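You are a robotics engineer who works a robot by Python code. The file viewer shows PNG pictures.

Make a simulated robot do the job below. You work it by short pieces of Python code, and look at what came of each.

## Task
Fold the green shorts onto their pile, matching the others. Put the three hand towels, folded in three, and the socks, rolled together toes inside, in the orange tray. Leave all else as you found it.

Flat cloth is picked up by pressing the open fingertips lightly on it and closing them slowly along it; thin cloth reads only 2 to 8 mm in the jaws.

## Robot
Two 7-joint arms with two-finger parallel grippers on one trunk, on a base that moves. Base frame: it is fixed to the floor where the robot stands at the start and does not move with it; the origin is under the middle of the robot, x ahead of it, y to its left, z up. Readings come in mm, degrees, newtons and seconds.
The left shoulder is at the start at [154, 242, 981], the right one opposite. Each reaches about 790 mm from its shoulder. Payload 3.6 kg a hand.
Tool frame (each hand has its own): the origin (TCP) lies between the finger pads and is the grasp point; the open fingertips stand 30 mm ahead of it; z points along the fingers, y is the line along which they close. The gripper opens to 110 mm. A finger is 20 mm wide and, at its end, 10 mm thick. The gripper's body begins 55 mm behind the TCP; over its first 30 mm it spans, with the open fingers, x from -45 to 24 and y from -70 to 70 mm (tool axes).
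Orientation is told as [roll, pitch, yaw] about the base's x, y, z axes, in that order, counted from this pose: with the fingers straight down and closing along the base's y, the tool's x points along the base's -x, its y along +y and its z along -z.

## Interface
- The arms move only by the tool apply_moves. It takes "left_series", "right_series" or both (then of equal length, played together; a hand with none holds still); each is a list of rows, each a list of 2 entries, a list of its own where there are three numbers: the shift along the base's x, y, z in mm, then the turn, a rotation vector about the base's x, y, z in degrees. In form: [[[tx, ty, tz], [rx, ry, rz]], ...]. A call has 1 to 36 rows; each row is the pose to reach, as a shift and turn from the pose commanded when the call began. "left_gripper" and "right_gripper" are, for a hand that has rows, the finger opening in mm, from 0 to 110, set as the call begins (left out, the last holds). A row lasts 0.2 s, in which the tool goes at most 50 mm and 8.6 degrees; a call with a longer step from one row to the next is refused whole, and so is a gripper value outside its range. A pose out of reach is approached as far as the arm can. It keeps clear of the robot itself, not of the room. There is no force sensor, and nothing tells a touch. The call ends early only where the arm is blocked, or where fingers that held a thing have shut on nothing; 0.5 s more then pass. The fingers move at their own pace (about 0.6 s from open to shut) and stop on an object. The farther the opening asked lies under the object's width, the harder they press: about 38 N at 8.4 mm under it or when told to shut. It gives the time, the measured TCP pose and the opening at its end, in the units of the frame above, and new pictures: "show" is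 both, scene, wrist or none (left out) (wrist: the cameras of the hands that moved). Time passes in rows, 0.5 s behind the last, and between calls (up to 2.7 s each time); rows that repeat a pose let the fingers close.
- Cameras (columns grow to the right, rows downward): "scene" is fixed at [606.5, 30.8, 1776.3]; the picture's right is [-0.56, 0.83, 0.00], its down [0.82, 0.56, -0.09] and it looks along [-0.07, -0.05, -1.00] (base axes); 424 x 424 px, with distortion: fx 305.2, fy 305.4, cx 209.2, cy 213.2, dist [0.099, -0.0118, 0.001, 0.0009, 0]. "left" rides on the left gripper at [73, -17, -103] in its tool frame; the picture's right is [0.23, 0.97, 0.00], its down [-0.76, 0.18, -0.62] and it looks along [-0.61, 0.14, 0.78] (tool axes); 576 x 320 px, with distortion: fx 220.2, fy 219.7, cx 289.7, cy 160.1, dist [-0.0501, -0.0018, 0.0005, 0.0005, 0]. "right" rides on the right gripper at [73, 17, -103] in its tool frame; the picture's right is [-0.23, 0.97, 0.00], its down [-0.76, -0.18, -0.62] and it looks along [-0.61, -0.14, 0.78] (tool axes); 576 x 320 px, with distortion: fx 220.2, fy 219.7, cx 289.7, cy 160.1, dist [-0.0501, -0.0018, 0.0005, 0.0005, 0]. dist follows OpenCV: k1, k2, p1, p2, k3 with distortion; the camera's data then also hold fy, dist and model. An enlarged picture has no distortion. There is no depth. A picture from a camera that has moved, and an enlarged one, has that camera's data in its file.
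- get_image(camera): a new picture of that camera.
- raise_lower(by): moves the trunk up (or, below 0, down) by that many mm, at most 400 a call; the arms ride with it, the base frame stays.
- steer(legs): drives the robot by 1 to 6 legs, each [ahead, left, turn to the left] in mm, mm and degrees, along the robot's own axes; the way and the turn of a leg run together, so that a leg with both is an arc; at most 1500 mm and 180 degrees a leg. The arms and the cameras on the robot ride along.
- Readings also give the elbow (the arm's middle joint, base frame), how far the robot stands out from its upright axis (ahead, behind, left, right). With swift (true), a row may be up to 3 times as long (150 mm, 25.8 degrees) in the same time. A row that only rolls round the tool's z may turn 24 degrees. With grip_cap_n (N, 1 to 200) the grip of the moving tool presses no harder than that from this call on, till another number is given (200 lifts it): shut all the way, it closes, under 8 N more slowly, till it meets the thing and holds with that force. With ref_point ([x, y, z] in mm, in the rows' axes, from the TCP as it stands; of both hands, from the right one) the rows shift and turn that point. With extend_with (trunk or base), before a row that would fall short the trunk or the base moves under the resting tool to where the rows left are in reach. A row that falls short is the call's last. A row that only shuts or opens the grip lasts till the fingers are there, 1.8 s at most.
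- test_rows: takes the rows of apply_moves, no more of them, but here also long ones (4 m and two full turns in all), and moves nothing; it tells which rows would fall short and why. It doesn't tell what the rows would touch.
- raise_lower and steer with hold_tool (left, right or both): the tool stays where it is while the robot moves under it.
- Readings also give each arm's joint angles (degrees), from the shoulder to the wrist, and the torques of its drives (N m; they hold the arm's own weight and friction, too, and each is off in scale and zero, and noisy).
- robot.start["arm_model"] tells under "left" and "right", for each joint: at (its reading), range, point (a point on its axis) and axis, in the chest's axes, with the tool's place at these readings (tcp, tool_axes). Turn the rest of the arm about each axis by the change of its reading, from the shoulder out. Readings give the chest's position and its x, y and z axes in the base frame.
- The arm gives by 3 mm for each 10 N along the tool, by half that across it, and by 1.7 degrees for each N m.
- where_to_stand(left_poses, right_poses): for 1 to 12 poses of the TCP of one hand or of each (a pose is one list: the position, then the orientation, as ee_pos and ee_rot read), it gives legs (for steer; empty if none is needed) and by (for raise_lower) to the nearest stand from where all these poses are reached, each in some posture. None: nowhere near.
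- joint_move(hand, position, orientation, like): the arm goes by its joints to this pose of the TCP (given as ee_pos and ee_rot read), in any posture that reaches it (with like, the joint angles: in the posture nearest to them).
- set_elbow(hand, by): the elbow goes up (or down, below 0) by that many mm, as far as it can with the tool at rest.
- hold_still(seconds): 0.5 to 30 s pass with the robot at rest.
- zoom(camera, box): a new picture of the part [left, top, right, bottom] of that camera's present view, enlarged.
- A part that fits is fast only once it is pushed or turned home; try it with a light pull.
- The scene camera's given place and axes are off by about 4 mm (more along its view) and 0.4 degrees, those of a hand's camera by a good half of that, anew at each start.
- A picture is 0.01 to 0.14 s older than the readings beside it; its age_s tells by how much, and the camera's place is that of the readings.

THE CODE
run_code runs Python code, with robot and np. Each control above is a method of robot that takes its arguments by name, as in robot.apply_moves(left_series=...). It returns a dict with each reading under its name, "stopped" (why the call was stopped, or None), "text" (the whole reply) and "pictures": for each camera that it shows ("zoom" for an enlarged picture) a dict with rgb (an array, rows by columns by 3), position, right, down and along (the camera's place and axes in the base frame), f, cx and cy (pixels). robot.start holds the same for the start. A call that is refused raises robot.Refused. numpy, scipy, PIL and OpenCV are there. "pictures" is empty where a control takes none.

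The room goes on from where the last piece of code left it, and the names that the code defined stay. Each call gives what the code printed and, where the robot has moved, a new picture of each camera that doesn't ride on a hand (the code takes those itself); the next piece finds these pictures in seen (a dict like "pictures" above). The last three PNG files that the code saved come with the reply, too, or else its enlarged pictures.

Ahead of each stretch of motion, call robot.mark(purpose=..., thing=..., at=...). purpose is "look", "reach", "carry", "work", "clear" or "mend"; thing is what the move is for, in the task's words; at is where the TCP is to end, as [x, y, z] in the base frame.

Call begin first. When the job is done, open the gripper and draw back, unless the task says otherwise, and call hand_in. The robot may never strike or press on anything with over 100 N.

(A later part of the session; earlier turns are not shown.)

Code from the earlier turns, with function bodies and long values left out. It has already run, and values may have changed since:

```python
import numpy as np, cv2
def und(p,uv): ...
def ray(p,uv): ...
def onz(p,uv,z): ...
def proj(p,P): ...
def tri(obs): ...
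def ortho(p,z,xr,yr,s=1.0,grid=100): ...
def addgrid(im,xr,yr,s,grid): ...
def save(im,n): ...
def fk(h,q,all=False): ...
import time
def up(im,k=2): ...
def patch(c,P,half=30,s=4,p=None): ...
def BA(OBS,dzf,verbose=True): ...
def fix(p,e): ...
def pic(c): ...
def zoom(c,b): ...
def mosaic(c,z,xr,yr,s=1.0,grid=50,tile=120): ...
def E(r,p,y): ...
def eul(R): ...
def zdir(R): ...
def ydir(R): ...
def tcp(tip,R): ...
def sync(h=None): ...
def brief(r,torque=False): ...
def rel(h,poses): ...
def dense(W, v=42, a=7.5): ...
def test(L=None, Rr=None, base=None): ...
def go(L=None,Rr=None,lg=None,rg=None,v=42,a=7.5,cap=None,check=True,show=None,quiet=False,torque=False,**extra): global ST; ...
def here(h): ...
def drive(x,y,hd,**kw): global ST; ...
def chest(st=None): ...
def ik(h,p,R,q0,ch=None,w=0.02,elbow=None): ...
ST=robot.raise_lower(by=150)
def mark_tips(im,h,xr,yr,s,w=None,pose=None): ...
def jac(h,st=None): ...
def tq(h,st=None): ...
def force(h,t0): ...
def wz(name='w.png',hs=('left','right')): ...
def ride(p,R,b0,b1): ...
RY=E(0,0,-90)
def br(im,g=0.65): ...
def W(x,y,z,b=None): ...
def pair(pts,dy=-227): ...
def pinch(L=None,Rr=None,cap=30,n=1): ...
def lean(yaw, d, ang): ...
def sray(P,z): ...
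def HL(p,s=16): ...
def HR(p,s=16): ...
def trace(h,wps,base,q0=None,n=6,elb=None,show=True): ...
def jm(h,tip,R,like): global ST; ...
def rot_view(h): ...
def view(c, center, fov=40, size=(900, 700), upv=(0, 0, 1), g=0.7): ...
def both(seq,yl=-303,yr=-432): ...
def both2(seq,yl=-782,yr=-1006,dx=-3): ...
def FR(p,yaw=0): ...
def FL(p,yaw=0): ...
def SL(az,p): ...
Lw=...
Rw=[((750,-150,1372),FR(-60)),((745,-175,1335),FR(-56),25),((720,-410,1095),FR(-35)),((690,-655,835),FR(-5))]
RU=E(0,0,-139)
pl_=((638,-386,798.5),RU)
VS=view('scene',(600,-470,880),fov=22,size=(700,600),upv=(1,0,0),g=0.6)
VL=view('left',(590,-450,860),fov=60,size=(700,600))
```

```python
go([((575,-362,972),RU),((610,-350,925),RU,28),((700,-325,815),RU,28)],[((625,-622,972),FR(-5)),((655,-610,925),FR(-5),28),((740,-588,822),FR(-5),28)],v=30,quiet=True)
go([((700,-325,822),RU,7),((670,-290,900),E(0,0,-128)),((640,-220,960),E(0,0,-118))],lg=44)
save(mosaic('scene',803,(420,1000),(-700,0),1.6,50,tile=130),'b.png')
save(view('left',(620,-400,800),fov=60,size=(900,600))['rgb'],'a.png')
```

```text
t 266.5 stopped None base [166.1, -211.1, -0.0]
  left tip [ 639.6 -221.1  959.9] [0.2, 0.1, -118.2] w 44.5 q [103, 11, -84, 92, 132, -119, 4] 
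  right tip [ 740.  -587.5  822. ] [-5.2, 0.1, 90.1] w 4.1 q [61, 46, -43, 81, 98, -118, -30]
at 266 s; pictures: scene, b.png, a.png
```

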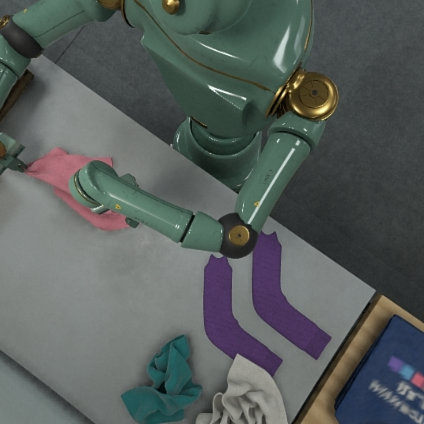

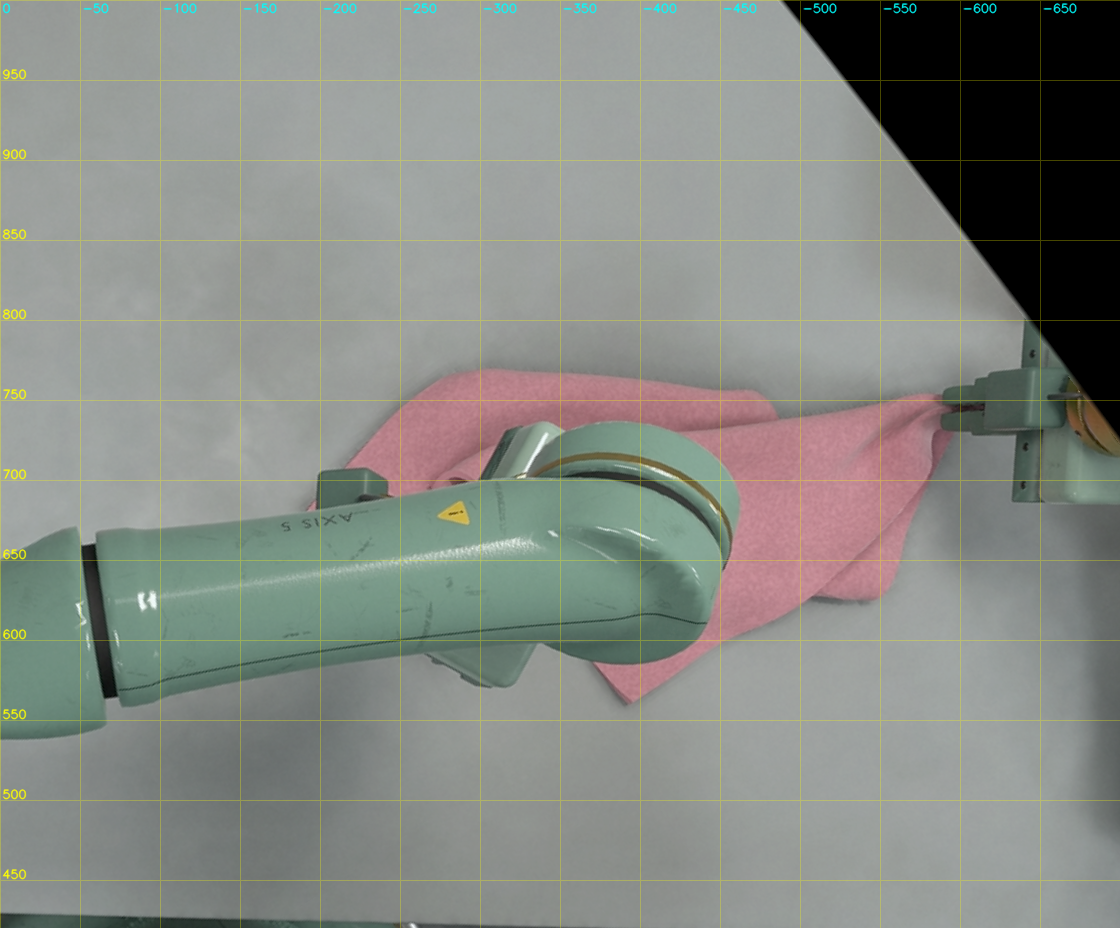

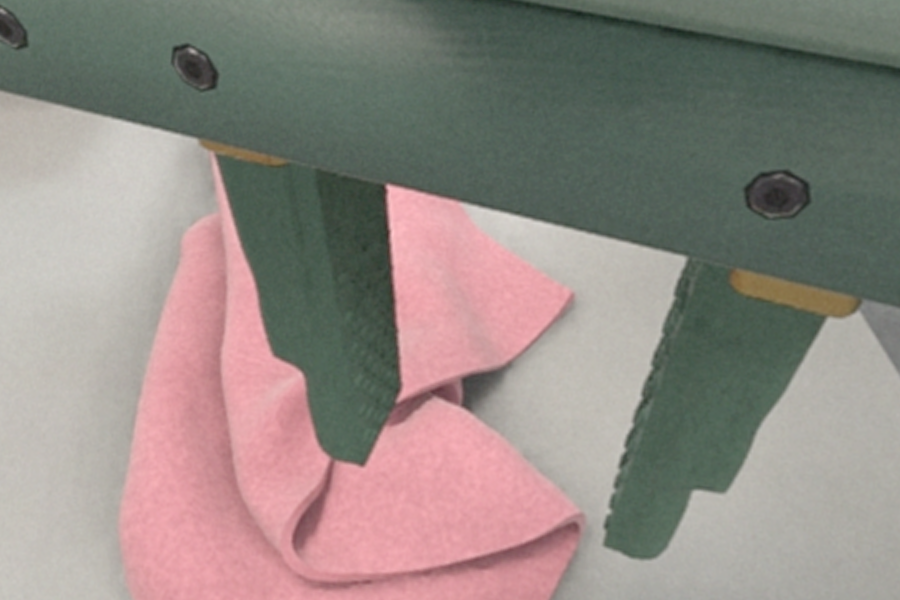

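```python
V=view('left',(620,-400,800),fov=60,size=(900,600)); c=onz(V,[(573,292),(503,367),(470,215)],800); print(c.round())
robot.mark(purpose='reach',thing='pink hand towel',at=[592,-385,830])
RC2=lean(-48,132,10)
tgt=c[0][:2]+27*np.array([np.cos(np.radians(42)),np.sin(np.radians(42))])+20*np.array([np.cos(np.radians(-52)),np.sin(np.radians(-52))]); print(tgt)
go([((600,-370,880),lean(-60,132,10)),((tgt[0],tgt[1],830),RC2)],lg=38)
save(mark_tips(mosaic('left',800,(530,670),(-460,-320),4,20,tile=200),'left',(530,670),(-460,-320),4),'a.png')
```

```text
[[ 558. -396.  800.]
 [ 602. -356.  800.]
 [ 600. -459.  800.]]
[ 590.51649048 -393.4958392 ]
t 268.9 stopped None base [166.1, -211.1, -0.0]
  left tip [ 590.  -394.3  830. ] [-0.1, -9.8, -48.0] w 37.5 q [94, -15, -100, 76, 104, -88, 72] 
  right tip [ 740.1 -587.2  822.3] [-5.2, 0.1, 90.1] w 4.1 q [61, 46, -43, 81, 98, -118, -30]
at 269 s; pictures: scene, a.png
```

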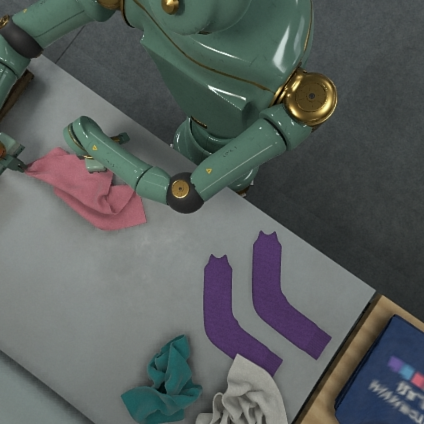

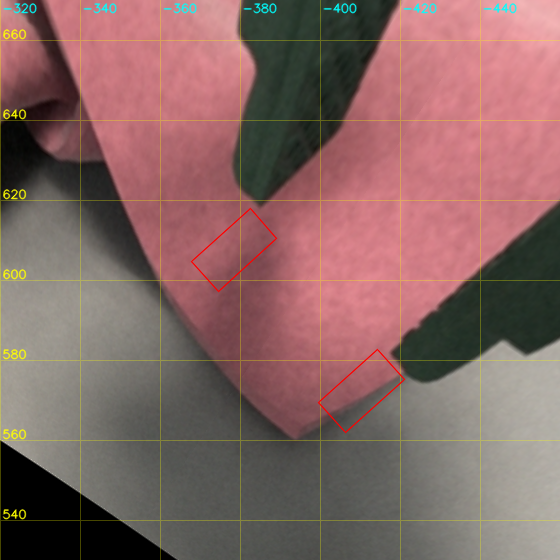

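```python
pl_=((593,-391,799.5),RC2)
go([((593,-391,812),RC2),pl_+(7,)],quiet=True)
pinch(pl_,None)
robot.mark(purpose='carry',thing='pink hand towel',at=[985,-790,1250])
Lw=[((600,-380,850),lean(-55,132,8),25),((660,-270,1010),FL(-25,8)),((720,-150,1180),FL(-48)),((760,-90,1310),FL(-60))]
Rw=[((735,-580,870),FR(-8),25),((720,-510,1010),FR(-25,8)),((730,-400,1180),FR(-48)),((760,-342,1310),FR(-60))]
go(Lw,Rw,v=38)
VS=view('scene',(770,-215,1080),fov=42,size=(700,700),upv=(1,0,0),g=0.6)
save(VS['rgb'],'a.png'); save(np.hstack([br(pic('left')['rgb']),br(pic('right')['rgb'])]),'w.png')
```

```text
t 272.3 stopped None base [166.1, -211.1, -0.0]
  left tip [ 593.2 -391.7  801.5] [0.0, -10.0, -48.0] w 4.8 q [91, -15, -102, 74, 100, -85, 70] 
  right tip [ 739.9 -587.4  822. ] [-5.2, 0.1, 90.1] w 4.1 q [61, 46, -43, 81, 98, -118, -30] 
t 272.7 stopped None base [166.1, -211.1, -0.0]
  left tip [ 593.1 -391.6  801.5] [0.0, -10.1, -48.1] w 4.3 q [91, -14, -102, 75, 100, -85, 70] 
  right tip [ 739.9 -587.7  821.9] [-5.2, 0.1, 90.1] w 4.1 q [61, 46, -43, 81, 98, -118, -30] 
t 277.6 stopped None base [166.1, -211.1, -0.0]
  left tip [ 760.5  -90.2 1309.5] [59.7, -0.1, -89.9] w 4.2 q [131, 30, -73, 97, 103, -116, 12] 
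  right tip [ 759.8 -340.8 1309.3] [-59.8, 0.1, 89.9] w 3.9 q [115, 22, -51, 97, 101, -139, 16]
at 278 s; pictures: scene, a.png, w.png
```

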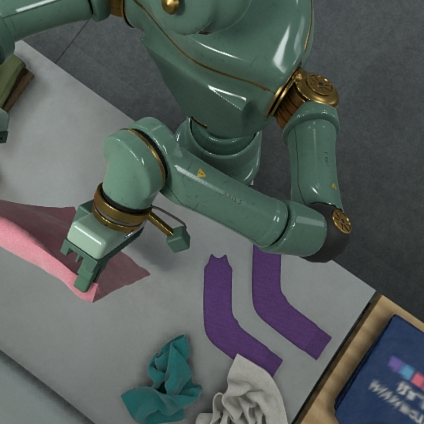

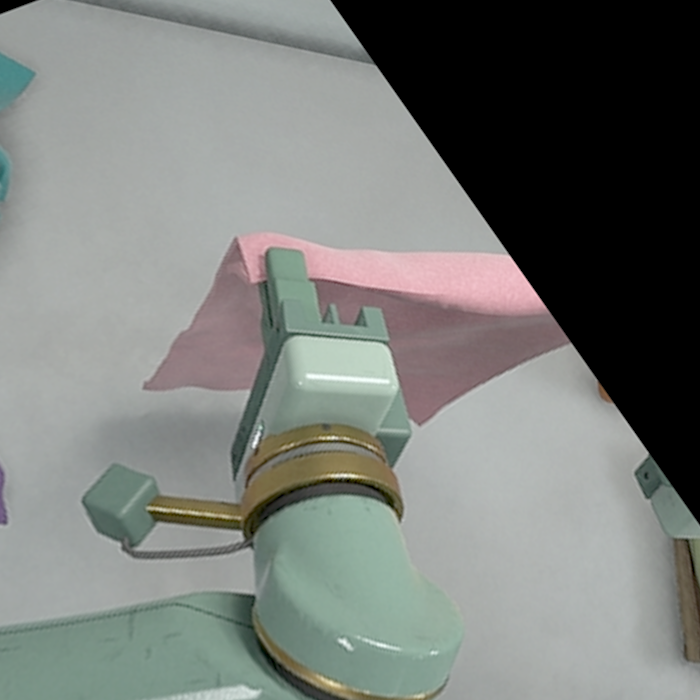

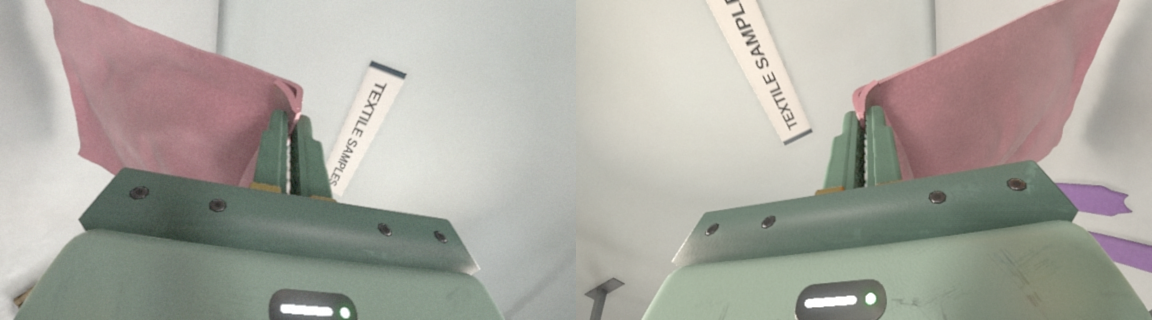

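```python
def pinkish(im):
    hsv=cv2.cvtColor(im,cv2.COLOR_RGB2HSV).astype(int); return ((hsv[...,0]>160)|(hsv[...,0]<4))&(hsv[...,1]>45)
VS=view('scene',(770,-215,900),fov=26,size=(700,450),upv=(1,0,0),g=0.6)
VL=view('left',(770,-215,900),fov=45,size=(700,450),upv=(1,0,0)); VR=view('right',(770,-215,900),fov=45,size=(700,450),upv=(1,0,0))
save(np.vstack([VS['rgb'],VL['rgb'],VR['rgb']]),'a.png')
```

```text
at 281 s; pictures: a.png
```

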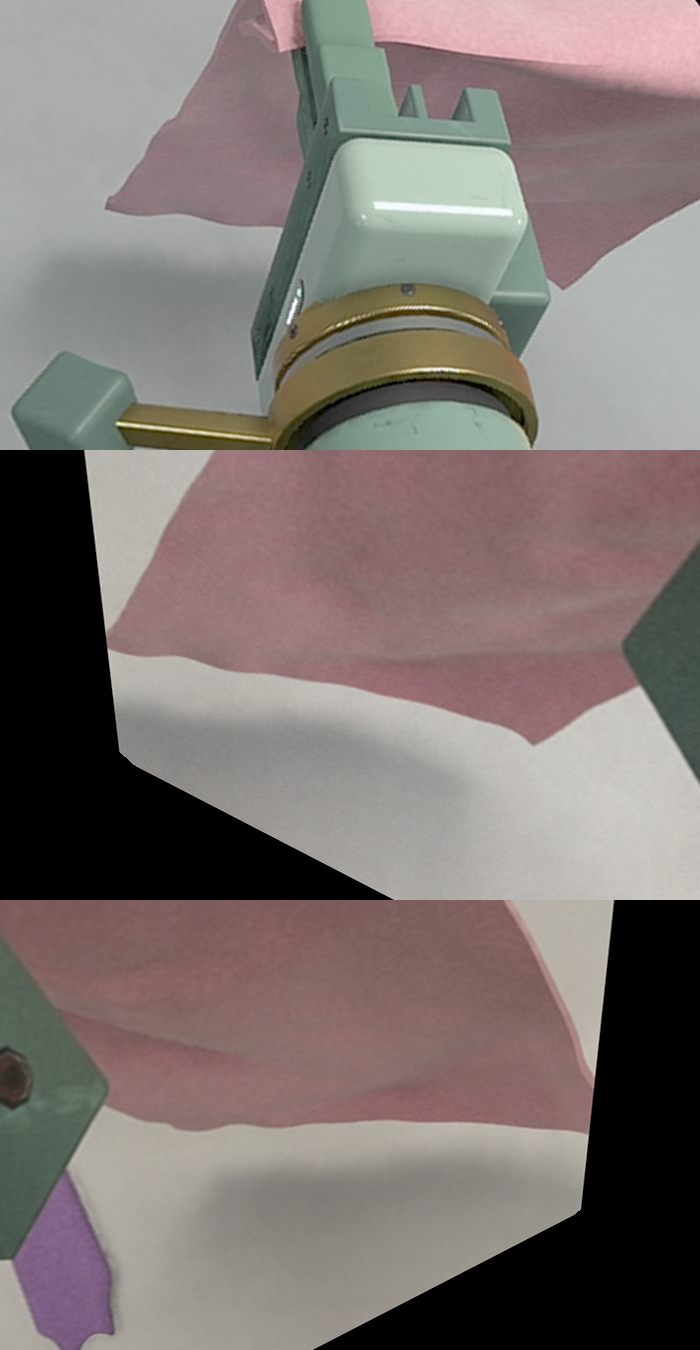

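```python
print(tri([(VS,(563,289)),(VL,(534,294))]),tri([(VS,(563,289)),(VR,(612,238))]),tri([(VL,(534,294)),(VR,(612,238))]))
print(tri([(VS,(106,208)),(VL,(98,196))]))
for zz in(850,880,910): print(zz,onz(VS,[(106,208),(563,289)],zz).round().tolist(),onz(VL,[(98,196),(534,294)],zz).round().tolist(),onz(VR,[(185,230),(590,234)],zz).round().tolist())
```

```text
(array([ 740. , -363.2,  878.9]), array([0.8, 0.8])) (array([ 745.7, -365.8,  876.9]), array([6.2, 6.2])) (array([ 746.9, -366.4,  875.6]), array([5.2, 5.2]))
(array([776.1, -67.8, 882.4]), array([1.2, 1.2]))
850 [[783.0, -73.0, 850.0], [744.0, -376.0, 850.0]] [[785.0, -70.0, 850.0], [747.0, -384.0, 850.0]] [[795.0, -59.0, 850.0], [762.0, -351.0, 850.0]]
880 [[777.0, -69.0, 880.0], [739.0, -363.0, 880.0]] [[777.0, -67.0, 880.0], [741.0, -362.0, 880.0]] [[786.0, -80.0, 880.0], [755.0, -355.0, 880.0]]
910 [[771.0, -66.0, 910.0], [734.0, -350.0, 910.0]] [[768.0, -64.0, 910.0], [734.0, -341.0, 910.0]] [[776.0, -101.0, 910.0], [747.0, -359.0, 910.0]]
at 281 s; pictures: none, as the robot has not moved
```

```python
def sim(path,Lb=440,Lg=14.,mu0=0.4,muc=0.7,ds=11.,th=3.5,v=130.,z0=0,snap=None):
    # path: list of (x,h,pitch); strip of length Lb hangs from the tips; units mm, s
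    N=int(round(Lb/ds))+2; ds=Lb/(N-2); g=9810.; B=g*Lg**3; ks=g*Lb*60/ds; dt=0.35*np.sqrt(ds/ks)*2
    def hand(p):
        a=np.radians(-p[2]); d=np.array([np.sin(a),-np.cos(a)]); return np.array([p[:2]-d*ds,p[:2]])
    path=np.array(path,float); X=np.zeros((N,2)); X[:2]=hand(path[0]); X[2:]=X[1]+np.c_[np.zeros(N-2),-ds*np.arange(1,N-1)]; V=np.zeros((N,2))
    T=np.r_[0,0.3,0.3+np.cumsum(np.linalg.norm(np.diff(path[:,:2],axis=0),axis=1)/v)]; Pp=np.vstack([path[0],path]); T=np.r_[T,T[-1]+0.3]; Pp=np.vstack([Pp,Pp[-1]])
    kc=g*ds*40; I,J=np.meshgrid(np.arange(N),np.arange(N-1),indexing='ij'); far=(np.abs(I-J-0.5)>2); shots=[]; nx=2; pi=pj=np.zeros(0,int)
    for n in range(int(T[-1]/dt)):
        t=n*dt; p=np.array([np.interp(t,T,Pp[:,k]) for k in range(3)]); H=hand(p); V[:2]=(H-X[:2])/dt; X[:2]=H
        e=np.diff(X,axis=0); l=np.hypot(e[:,0],e[:,1]); u=e/l[:,None]; nr=np.c_[-u[:,1],u[:,0]]
        dv=np.diff(V,axis=0); f=(ks*(l-ds)+0.15*ks*dt*(dv*u).sum(1))[:,None]*u; F=np.zeros((N,2)); F[:-1]+=f; F[1:]-=f
        ang=np.arctan2(u[:-1,0]*u[1:,1]-u[:-1,1]*u[1:,0],(u[:-1]*u[1:]).sum(1)); om=(dv*nr).sum(1)/l; M=np.r_[0,B/ds*(ang+0.01*np.diff(om)),0]
        q=(np.diff(M)/l)[:,None]*nr; F[1:]+=q; F[:-1]-=q
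        F[:,1]-=g*ds; F-=2.0*ds*V
        pen=np.maximum(z0+th/2-X[:,1],0); fn=np.maximum(kc*pen-(pen>0)*V[:,1]*ds*300,0); F[:,1]+=fn; F[:,0]-=np.clip(V[:,0]*ds/dt*0.5+0*F[:,0],-mu0*fn,mu0*fn)
        if n%40==0:
            mid=(X[:-1]+X[1:])/2; pi,pj=np.nonzero(far&(np.hypot(X[:,None,0]-mid[None,:,0],X[:,None,1]-mid[None,:,1])<ds+4))
        if len(pi):
            r=X[pi]-X[pj]; s=np.clip((r*u[pj]).sum(1)/l[pj],0,1); d=r-s[:,None]*e[pj]; dd=np.hypot(d[:,0],d[:,1])+1e-9; m=dd<th
            if m.any():
                i,j,s,nn=pi[m],pj[m],s[m][:,None],d[m]/dd[m][:,None]; vr=V[i]-(1-s)*V[j]-s*V[j+1]; fn=np.maximum(kc*(th-dd[m])-(vr*nn).sum(1)*ds*100,0); tt=np.c_[-nn[:,1],nn[:,0]]
                fc=fn[:,None]*nn-np.clip((vr*tt).sum(1)*ds/dt*0.15,-muc*fn,muc*fn)[:,None]*tt
                np.add.at(F,i,fc); np.add.at(F,j,-(1-s)*fc); np.add.at(F,j+1,-s*fc)
        V[2:]+=F[2:]/ds*dt; X[2:]+=V[2:]*dt
        if nx<len(T) and t>=T[nx]-dt*1.5: shots.append(X.copy()); nx+=1
    return shots
def draw(runs,name='a.png',s=1.6):
    ims=[]
    for shots in runs:
        im=np.full((int(470*s),int(300*s),3),255,np.uint8)
        for x in(0,158): cv2.line(im,(int((x+70)*s),0),(int((x+70)*s),im.shape[0]),(200,200,200),1)
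        for k,X in enumerate(shots):
            cv2.polylines(im,[np.c_[(X[:,0]+70)*s,(460-X[:,1])*s].astype(np.int32)],False,[(255,0,0),(0,150,0),(0,0,255),(200,0,200),(0,160,160),(0,0,0)][k%6],1,cv2.LINE_AA)
        ims.append(im)
    save(np.hstack(ims),name)
def summ(X):
    x=X[:,0]; k=len(x); return dict(E=round(x[-1]),C1=round(x[k//2:].min()),C2=round(x[:k//2].max()),tip=round(x[1]),top=round(X[3:,1].max()))
t=time.time(); runs=[]
for pth in([(165,445,-60),(0,280,-50),(158,115,-25),(47,22,-12)],[(175,445,-60),(-25,285,-50),(185,125,-25),(47,22,-12)],[(190,445,-60),(-35,270,-50),(195,105,-25),(47,22,-12)]):
    sh=sim(pth); runs.append(sh); print(summ(sh[-1]),time.time()-t)
draw(runs)
```

```text
{'E': 165, 'C1': -11, 'C2': 139, 'tip': 47, 'top': 17} 1.3756823539733887
{'E': 175, 'C1': -1, 'C2': 147, 'tip': 47, 'top': 15} 2.8789446353912354
{'E': 189, 'C1': 2, 'C2': 139, 'tip': 47, 'top': 17} 4.463006973266602
at 281 s; pictures: a.png
```

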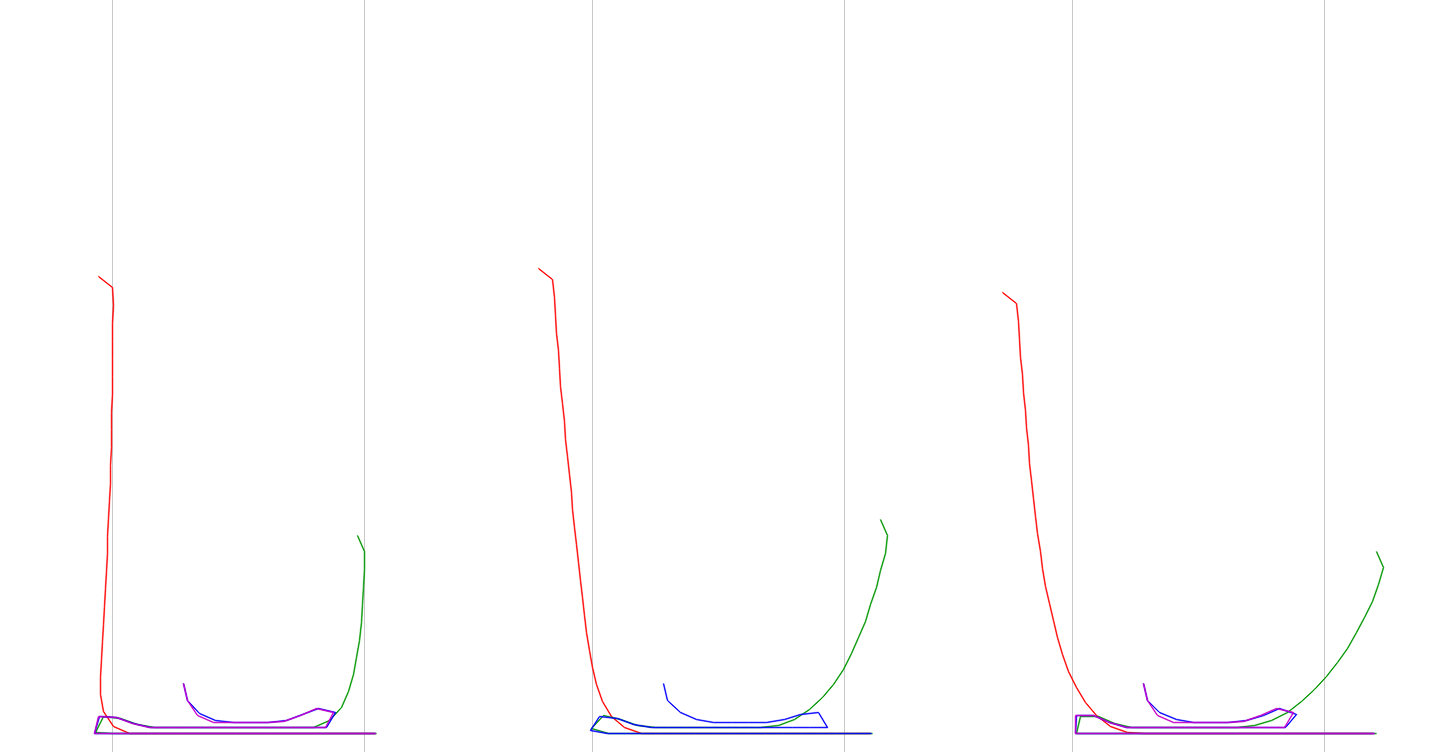

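```python
import inspect
print(here('left'),here('right'))
```

```text
(array([ 760.,  -90., 1310.]), Rotation.from_matrix(array([[ 0.       ,  0.5      , -0.8660254],
                            [-1.       ,  0.       ,  0.       ],
                            [ 0.       ,  0.8660254,  0.5      ]]))) (array([ 760., -342., 1310.]), Rotation.from_matrix(array([[ 0.       , -0.5      , -0.8660254],
                            [ 1.       ,  0.       ,  0.       ],
                            [ 0.       , -0.8660254,  0.5      ]])))
at 281 s; pictures: none, as the robot has not moved
```

```python
runs=[]
for p in ([(160,445,-60),(-22,300,-50),(190,130,-25),(47,22,-12)],
          [(158,445,-60),(-25,290,-50),(200,135,-25),(47,22,-12)],
          [(158,445,-60),(-10,290,-50),(175,150,-25),(165,100,-20),(47,22,-12)]):
    s=sim(p); runs.append(s); print(summ(s[-1]))
draw(runs,'a.png')
save(mosaic('scene',800,(400,1200),(-1130,540),0.9,100),'b.png')
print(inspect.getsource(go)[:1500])
print({k:v for k,v in ST.items() if k not in('text','pictures')})
```

```text
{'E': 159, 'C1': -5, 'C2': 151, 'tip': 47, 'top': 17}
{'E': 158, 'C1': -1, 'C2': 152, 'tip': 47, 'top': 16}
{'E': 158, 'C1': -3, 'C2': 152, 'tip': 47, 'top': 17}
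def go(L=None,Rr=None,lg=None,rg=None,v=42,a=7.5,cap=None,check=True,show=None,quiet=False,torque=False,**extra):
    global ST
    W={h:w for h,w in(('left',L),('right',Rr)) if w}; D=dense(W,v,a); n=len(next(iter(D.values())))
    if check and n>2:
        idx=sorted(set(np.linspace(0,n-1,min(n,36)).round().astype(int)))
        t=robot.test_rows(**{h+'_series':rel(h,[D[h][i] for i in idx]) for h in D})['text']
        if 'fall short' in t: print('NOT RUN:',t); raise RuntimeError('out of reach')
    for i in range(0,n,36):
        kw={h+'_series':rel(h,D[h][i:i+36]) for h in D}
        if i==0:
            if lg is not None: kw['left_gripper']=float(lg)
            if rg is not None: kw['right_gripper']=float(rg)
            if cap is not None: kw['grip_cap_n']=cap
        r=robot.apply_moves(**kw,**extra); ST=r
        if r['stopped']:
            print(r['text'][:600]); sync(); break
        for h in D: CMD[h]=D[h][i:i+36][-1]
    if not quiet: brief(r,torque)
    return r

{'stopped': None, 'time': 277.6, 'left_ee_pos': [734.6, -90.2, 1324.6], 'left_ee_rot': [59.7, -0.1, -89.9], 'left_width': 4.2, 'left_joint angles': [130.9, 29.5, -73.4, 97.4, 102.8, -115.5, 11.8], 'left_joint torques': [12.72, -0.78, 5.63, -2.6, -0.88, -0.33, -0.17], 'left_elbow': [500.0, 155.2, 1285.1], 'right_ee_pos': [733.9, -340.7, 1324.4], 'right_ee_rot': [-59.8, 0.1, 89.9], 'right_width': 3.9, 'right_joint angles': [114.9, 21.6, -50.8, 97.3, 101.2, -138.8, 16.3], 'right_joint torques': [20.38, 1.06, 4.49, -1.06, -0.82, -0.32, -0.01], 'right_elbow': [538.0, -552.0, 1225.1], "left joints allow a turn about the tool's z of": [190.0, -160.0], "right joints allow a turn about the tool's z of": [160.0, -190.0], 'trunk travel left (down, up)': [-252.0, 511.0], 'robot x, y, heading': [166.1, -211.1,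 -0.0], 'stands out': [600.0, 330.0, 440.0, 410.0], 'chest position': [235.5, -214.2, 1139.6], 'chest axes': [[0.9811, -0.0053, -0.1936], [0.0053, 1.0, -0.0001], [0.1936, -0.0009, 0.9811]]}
at 281 s; pictures: a.png, b.png
```

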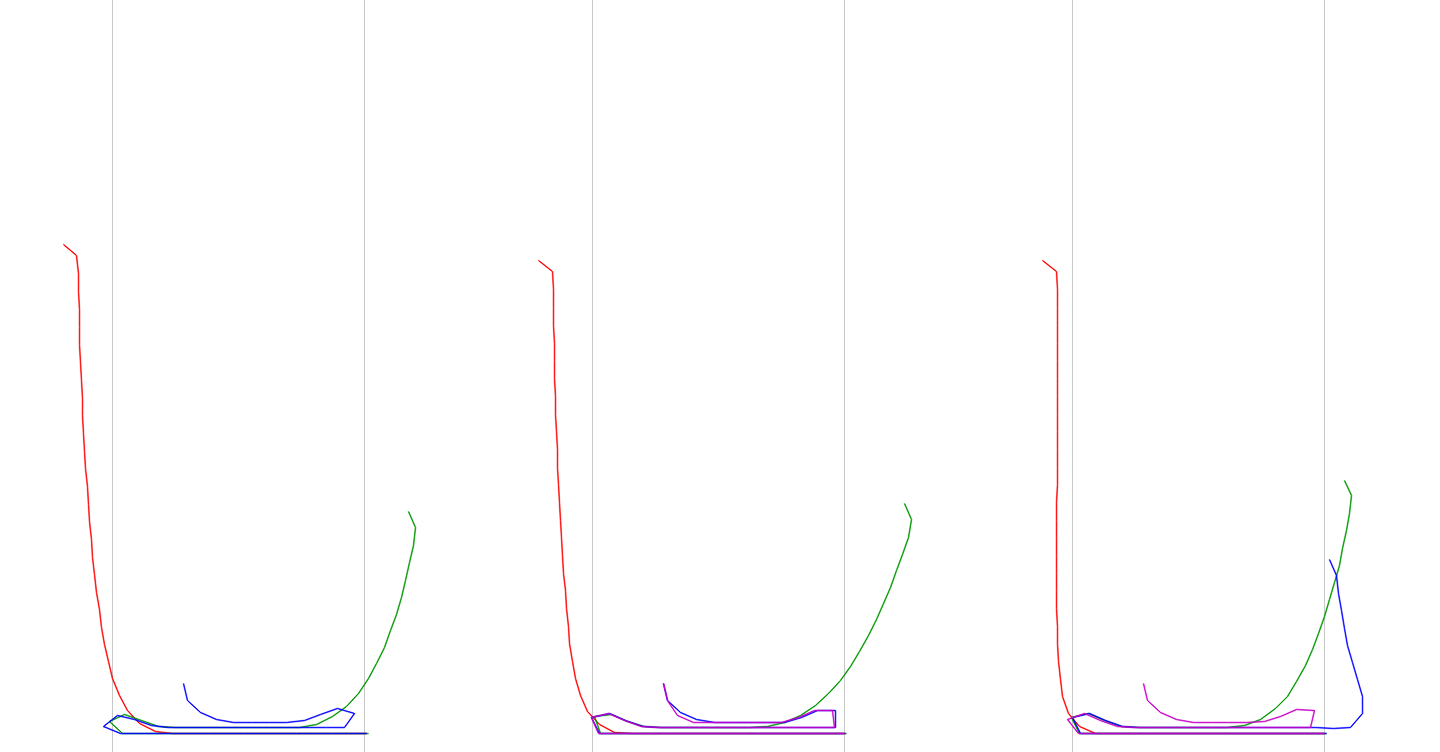

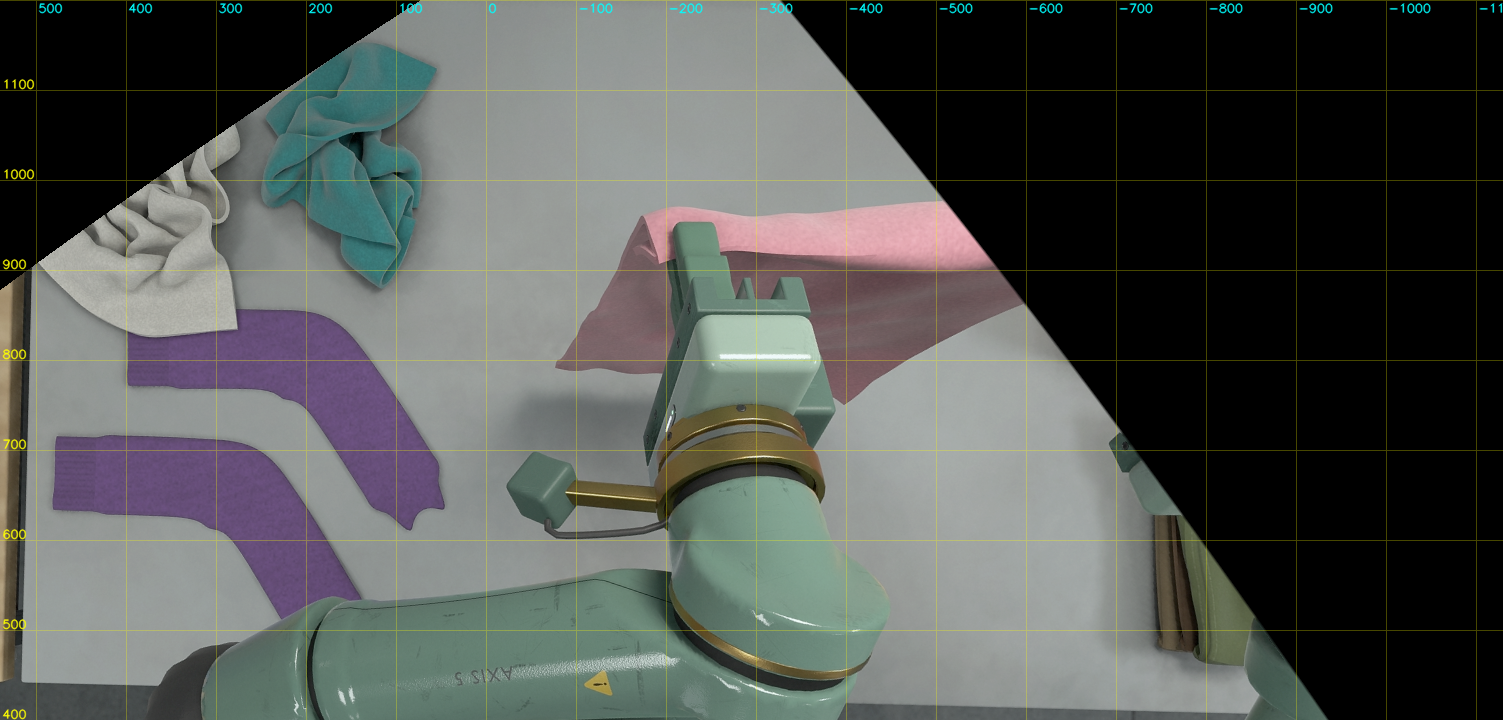

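```python
a=835; yc=-905; zf=800
path=[(158,550,-60),(158,445,-60),(-22,292,-50),(195,135,-25),(47,22,-12)]
L=[((a+x,yc+126,zf+h),FL(p)) for x,h,p in path]; Rr=[((a+x,yc-126,zf+h),FR(p)) for x,h,p in path]
print(test(L,Rr,(228,-905,0)))
```

```text
left hand would fall short: row 4 (row 4: the arm is stretched; short by 24.0 mm and 2.0 degrees; another posture of the arm reaches the last pose; with extend_with the robot looks for a place from which the rows are in reach)
right hand would fall short: row 4, 5 (row 4: the arm is stretched; short by 27.0 mm and 2.0 degrees; another posture of the arm reaches the last pose; with extend_with the robot looks for a place from which the rows are in reach)
at 281 s; pictures: scene
```

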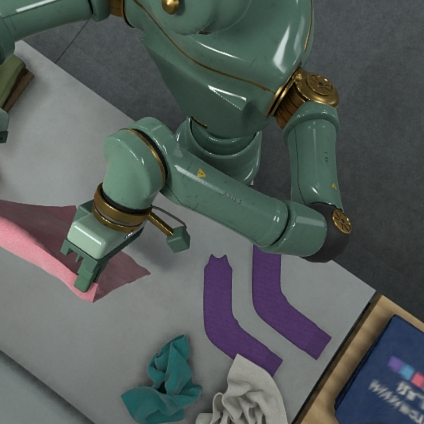

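```python
print({k:robot.start[k] for k in robot.start if 'chest' in k or 'trunk' in k})
def zpath(a,yc,zf,path,hw=126):
    return [((a+x,yc+hw,zf+h),FL(p)) for x,h,p in path],[((a+x,yc-hw,zf+h),FR(p)) for x,h,p in path]
for p4,p5,a_ in((-38,-15,835),(-38,-18,835),(-40,-15,828)):
    path=[(158,550,-60),(158,445,-60),(-22,292,-50),(195,135,p4),(47,22,p5)]
    print(p4,p5,a_,test(*zpath(a_,-905,800,path),(228,-905,0)))
```

```text
{'trunk travel left (down, up)': [-101.0, 662.0], 'chest position': [136.4, 0.0, 987.7], 'chest axes': [[0.9262, 0.0, -0.377], [0.0, 1.0, 0.0001], [0.377, -0.0001, 0.9262]]}
-38 -15 835 every row is in reach
-38 -18 835 every row is in reach
-40 -15 828 every row is in reach
at 281 s; pictures: scene
```

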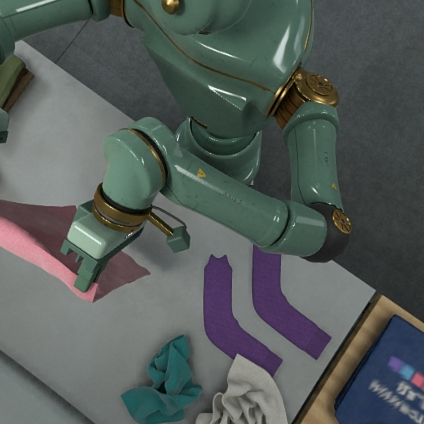

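```python
robot.mark(purpose='carry',thing='pink hand towel',at=[960,-905,1260])
go([((745,-85,1350),FL(-60))],[((745,-337,1350),FR(-60))],v=30)
drive(226,-905,0)
ims=[]
for h in('left','right'):
    ims.append(mosaic(h,873,(700,1200),(-1160,-600),1.3,50))
save(np.hstack(ims),'a.png')
save(np.hstack([up(br(pic(h)['rgb'],0.7),1.4) if False else cv2.resize(br(pic(h)['rgb'],0.7),None,fx=1.4,fy=1.4) for h in('left','right')]),'b.png')
```

```text
t 282.1 stopped None base [166.1, -211.1, -0.0]
  left tip [ 745.   -85.9 1349.4] [60.0, -0.2, -89.9] w 4.2 q [136, 29, -72, 93, 108, -118, 10] 
  right tip [ 744.9 -336.1 1350. ] [-59.7, 0.1, 89.9] w 3.9 q [122, 20, -52, 92, 107, -141, 17] 
t 286.6 stopped None base [222.5, -917.2, -0.3]
  left tip [ 799.4 -788.8 1349.9] [60.0, -0.2, -90.1] w 4.2 q [136, 29, -72, 93, 108, -118, 10] 
  right tip [  797.9 -1039.7  1349.7] [-59.8, 0.1, 89.7] w 3.9 q [122, 20, -52, 92, 107, -141, 17]
at 288 s; pictures: scene, a.png, b.png
```

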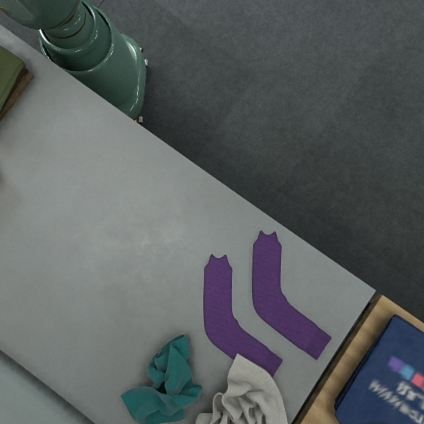

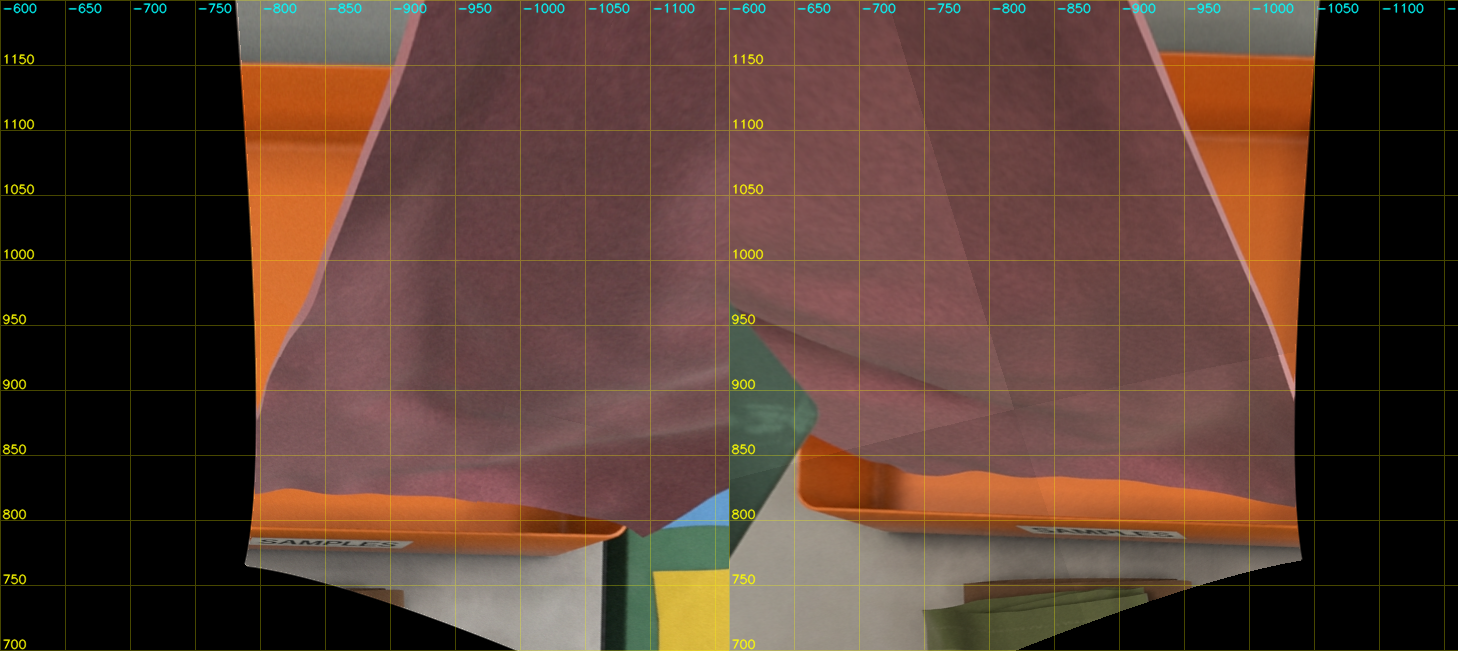

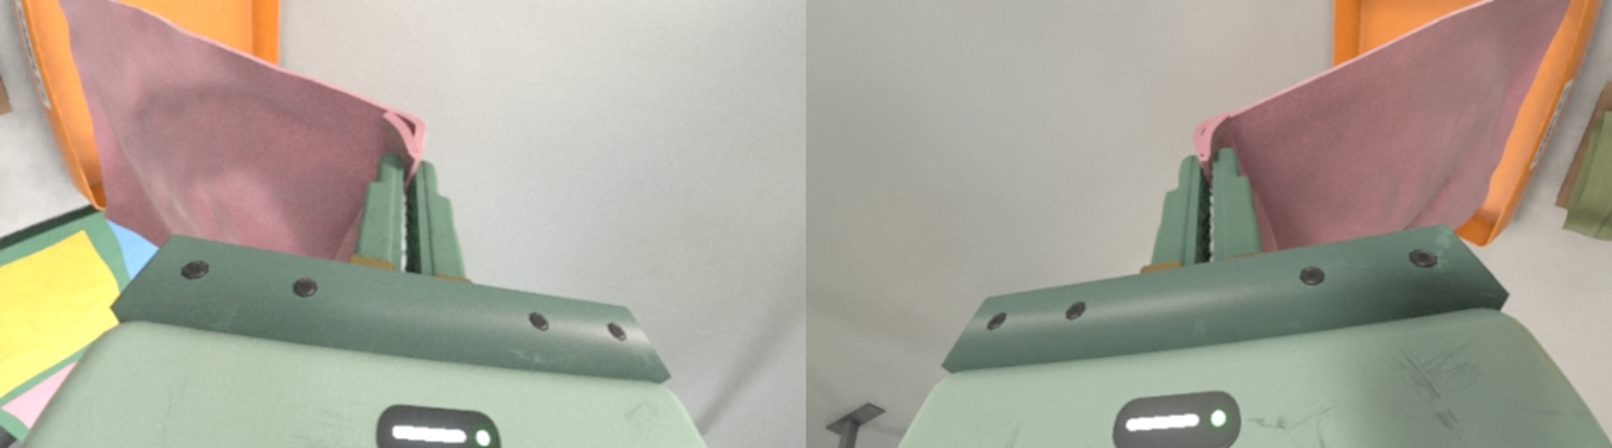

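```python
robot.mark(purpose='work',thing='pink hand towel',at=[790,-905,1110])
a=838; yc=-905
path=[(152,500,-60),(154,445,-60),(-22,292,-50)]
L,Rr=zpath(a,yc,800,path,125.5)
go(L,Rr,v=32)
def both(z,xr,yr,s=1.3,g=50,name='a.png'):
    save(np.hstack([mosaic(h,z,xr,yr,s,g) for h in('left','right')]),name)
def raw2(name='b.png',k=1.4):
    save(np.hstack([cv2.resize(br(pic(h)['rgb'],0.7),None,fx=k,fy=k,interpolation=cv2.INTER_CUBIC) for h in('left','right')]),name)
both(803,(700,1200),(-1160,-600)); raw2()
```

```text
t 292.1 stopped None base [222.4, -917.2, -0.3]
  left tip [ 816.5 -779.  1092. ] [50.3, 0.0, -90.0] w 4.2 q [109, 38, -80, 117, 87, -108, 21] 
  right tip [  816.5 -1030.9  1092.9] [-50.2, 0.0, 90.1] w 4.1 q [90, 27, -57, 114, 87, -131, 21]
at 294 s; pictures: scene, a.png, b.png
```

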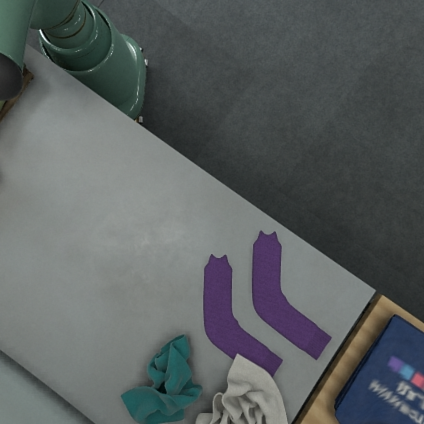

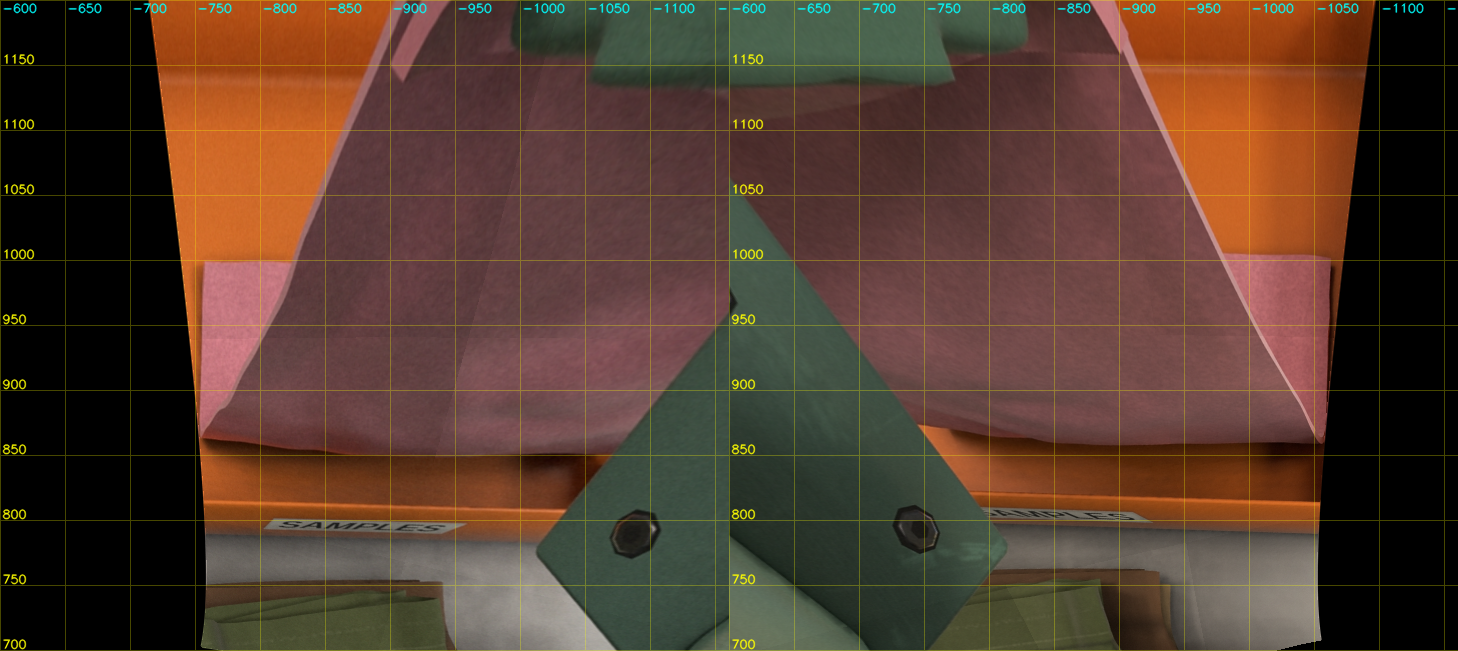

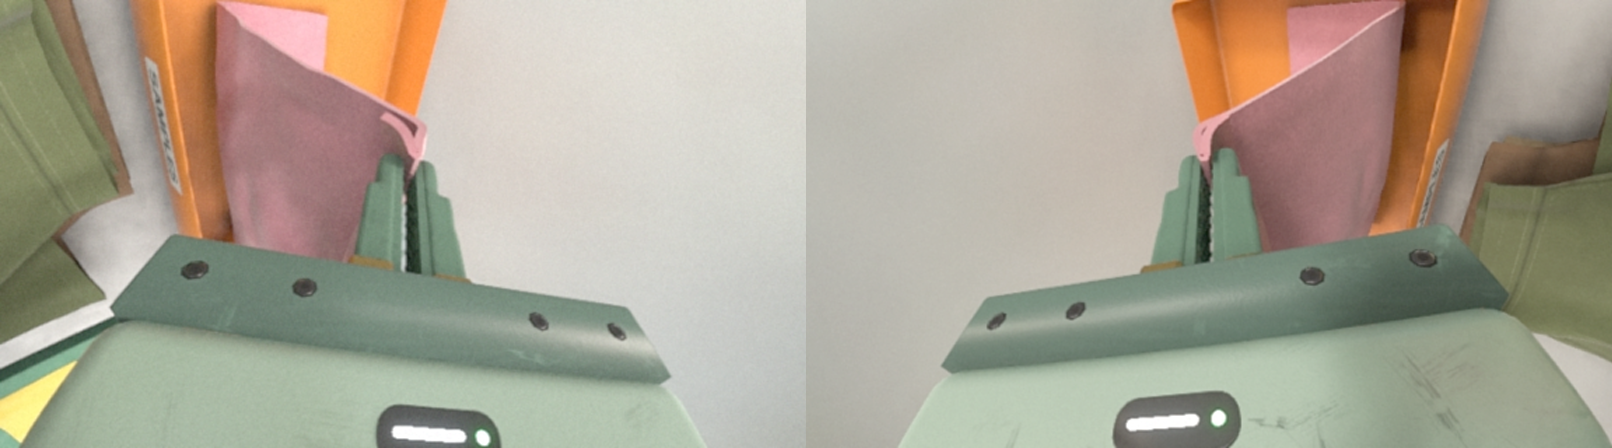

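```python
robot.mark(purpose='work',thing='pink hand towel',at=[1015,-905,958])
L,Rr=zpath(a,yc,800,[(195,135,-39)],125.5)
go(L,Rr,v=28)
both(806,(750,1150),(-1120,-680),1.7); raw2()
```

```text
t 296.3 stopped None base [222.4, -917.2, -0.3]
  left tip [1032.7 -779.2  935.3] [39.0, 0.0, -90.0] w 4.2 q [95, 5, -76, 31, 74, -67, -40] 
  right tip [ 1033.  -1030.7   935.2] [-39.4, -0.1, 90.2] w 3.9 q [93, -4, -58, 20, 59, -66, -47]
at 297 s; pictures: scene, a.png, b.png
```

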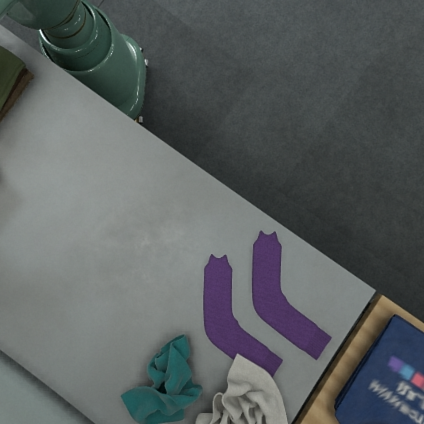

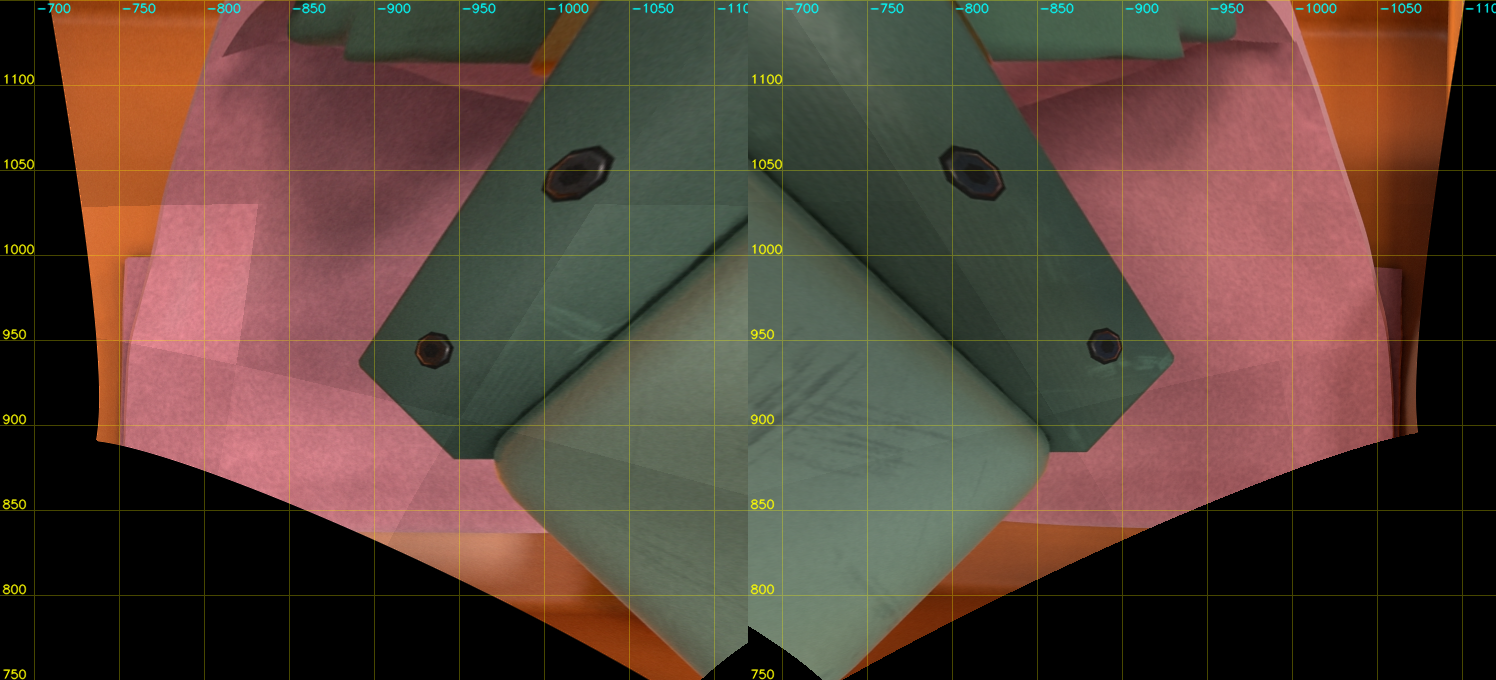

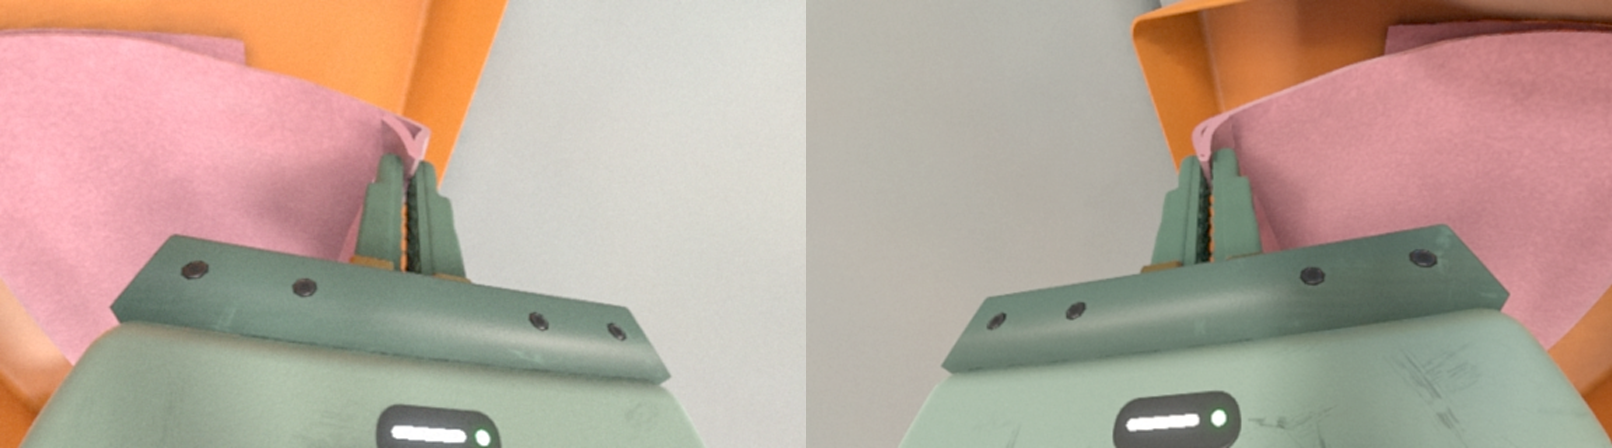

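```python
robot.mark(purpose='work',thing='pink hand towel',at=[880,-905,855])
L,Rr=zpath(a,yc,800,[(50,28,-14)],125.5)
go(L,Rr,v=28)
both(811,(780,1060),(-1120,-700),1.8); raw2()
```

```text
t 298.6 stopped None base [222.4, -917.2, -0.3]
  left tip [ 887.2 -778.8  827.9] [14.0, 0.0, -90.2] w 4.1 q [85, 19, -79, 63, 92, -93, -18] 
  right tip [  887.7 -1031.    828. ] [-14.0, -0.1, 90.2] w 3.9 q [75, 10, -56, 59, 78, -106, -19]
at 299 s; pictures: scene, a.png, b.png
```

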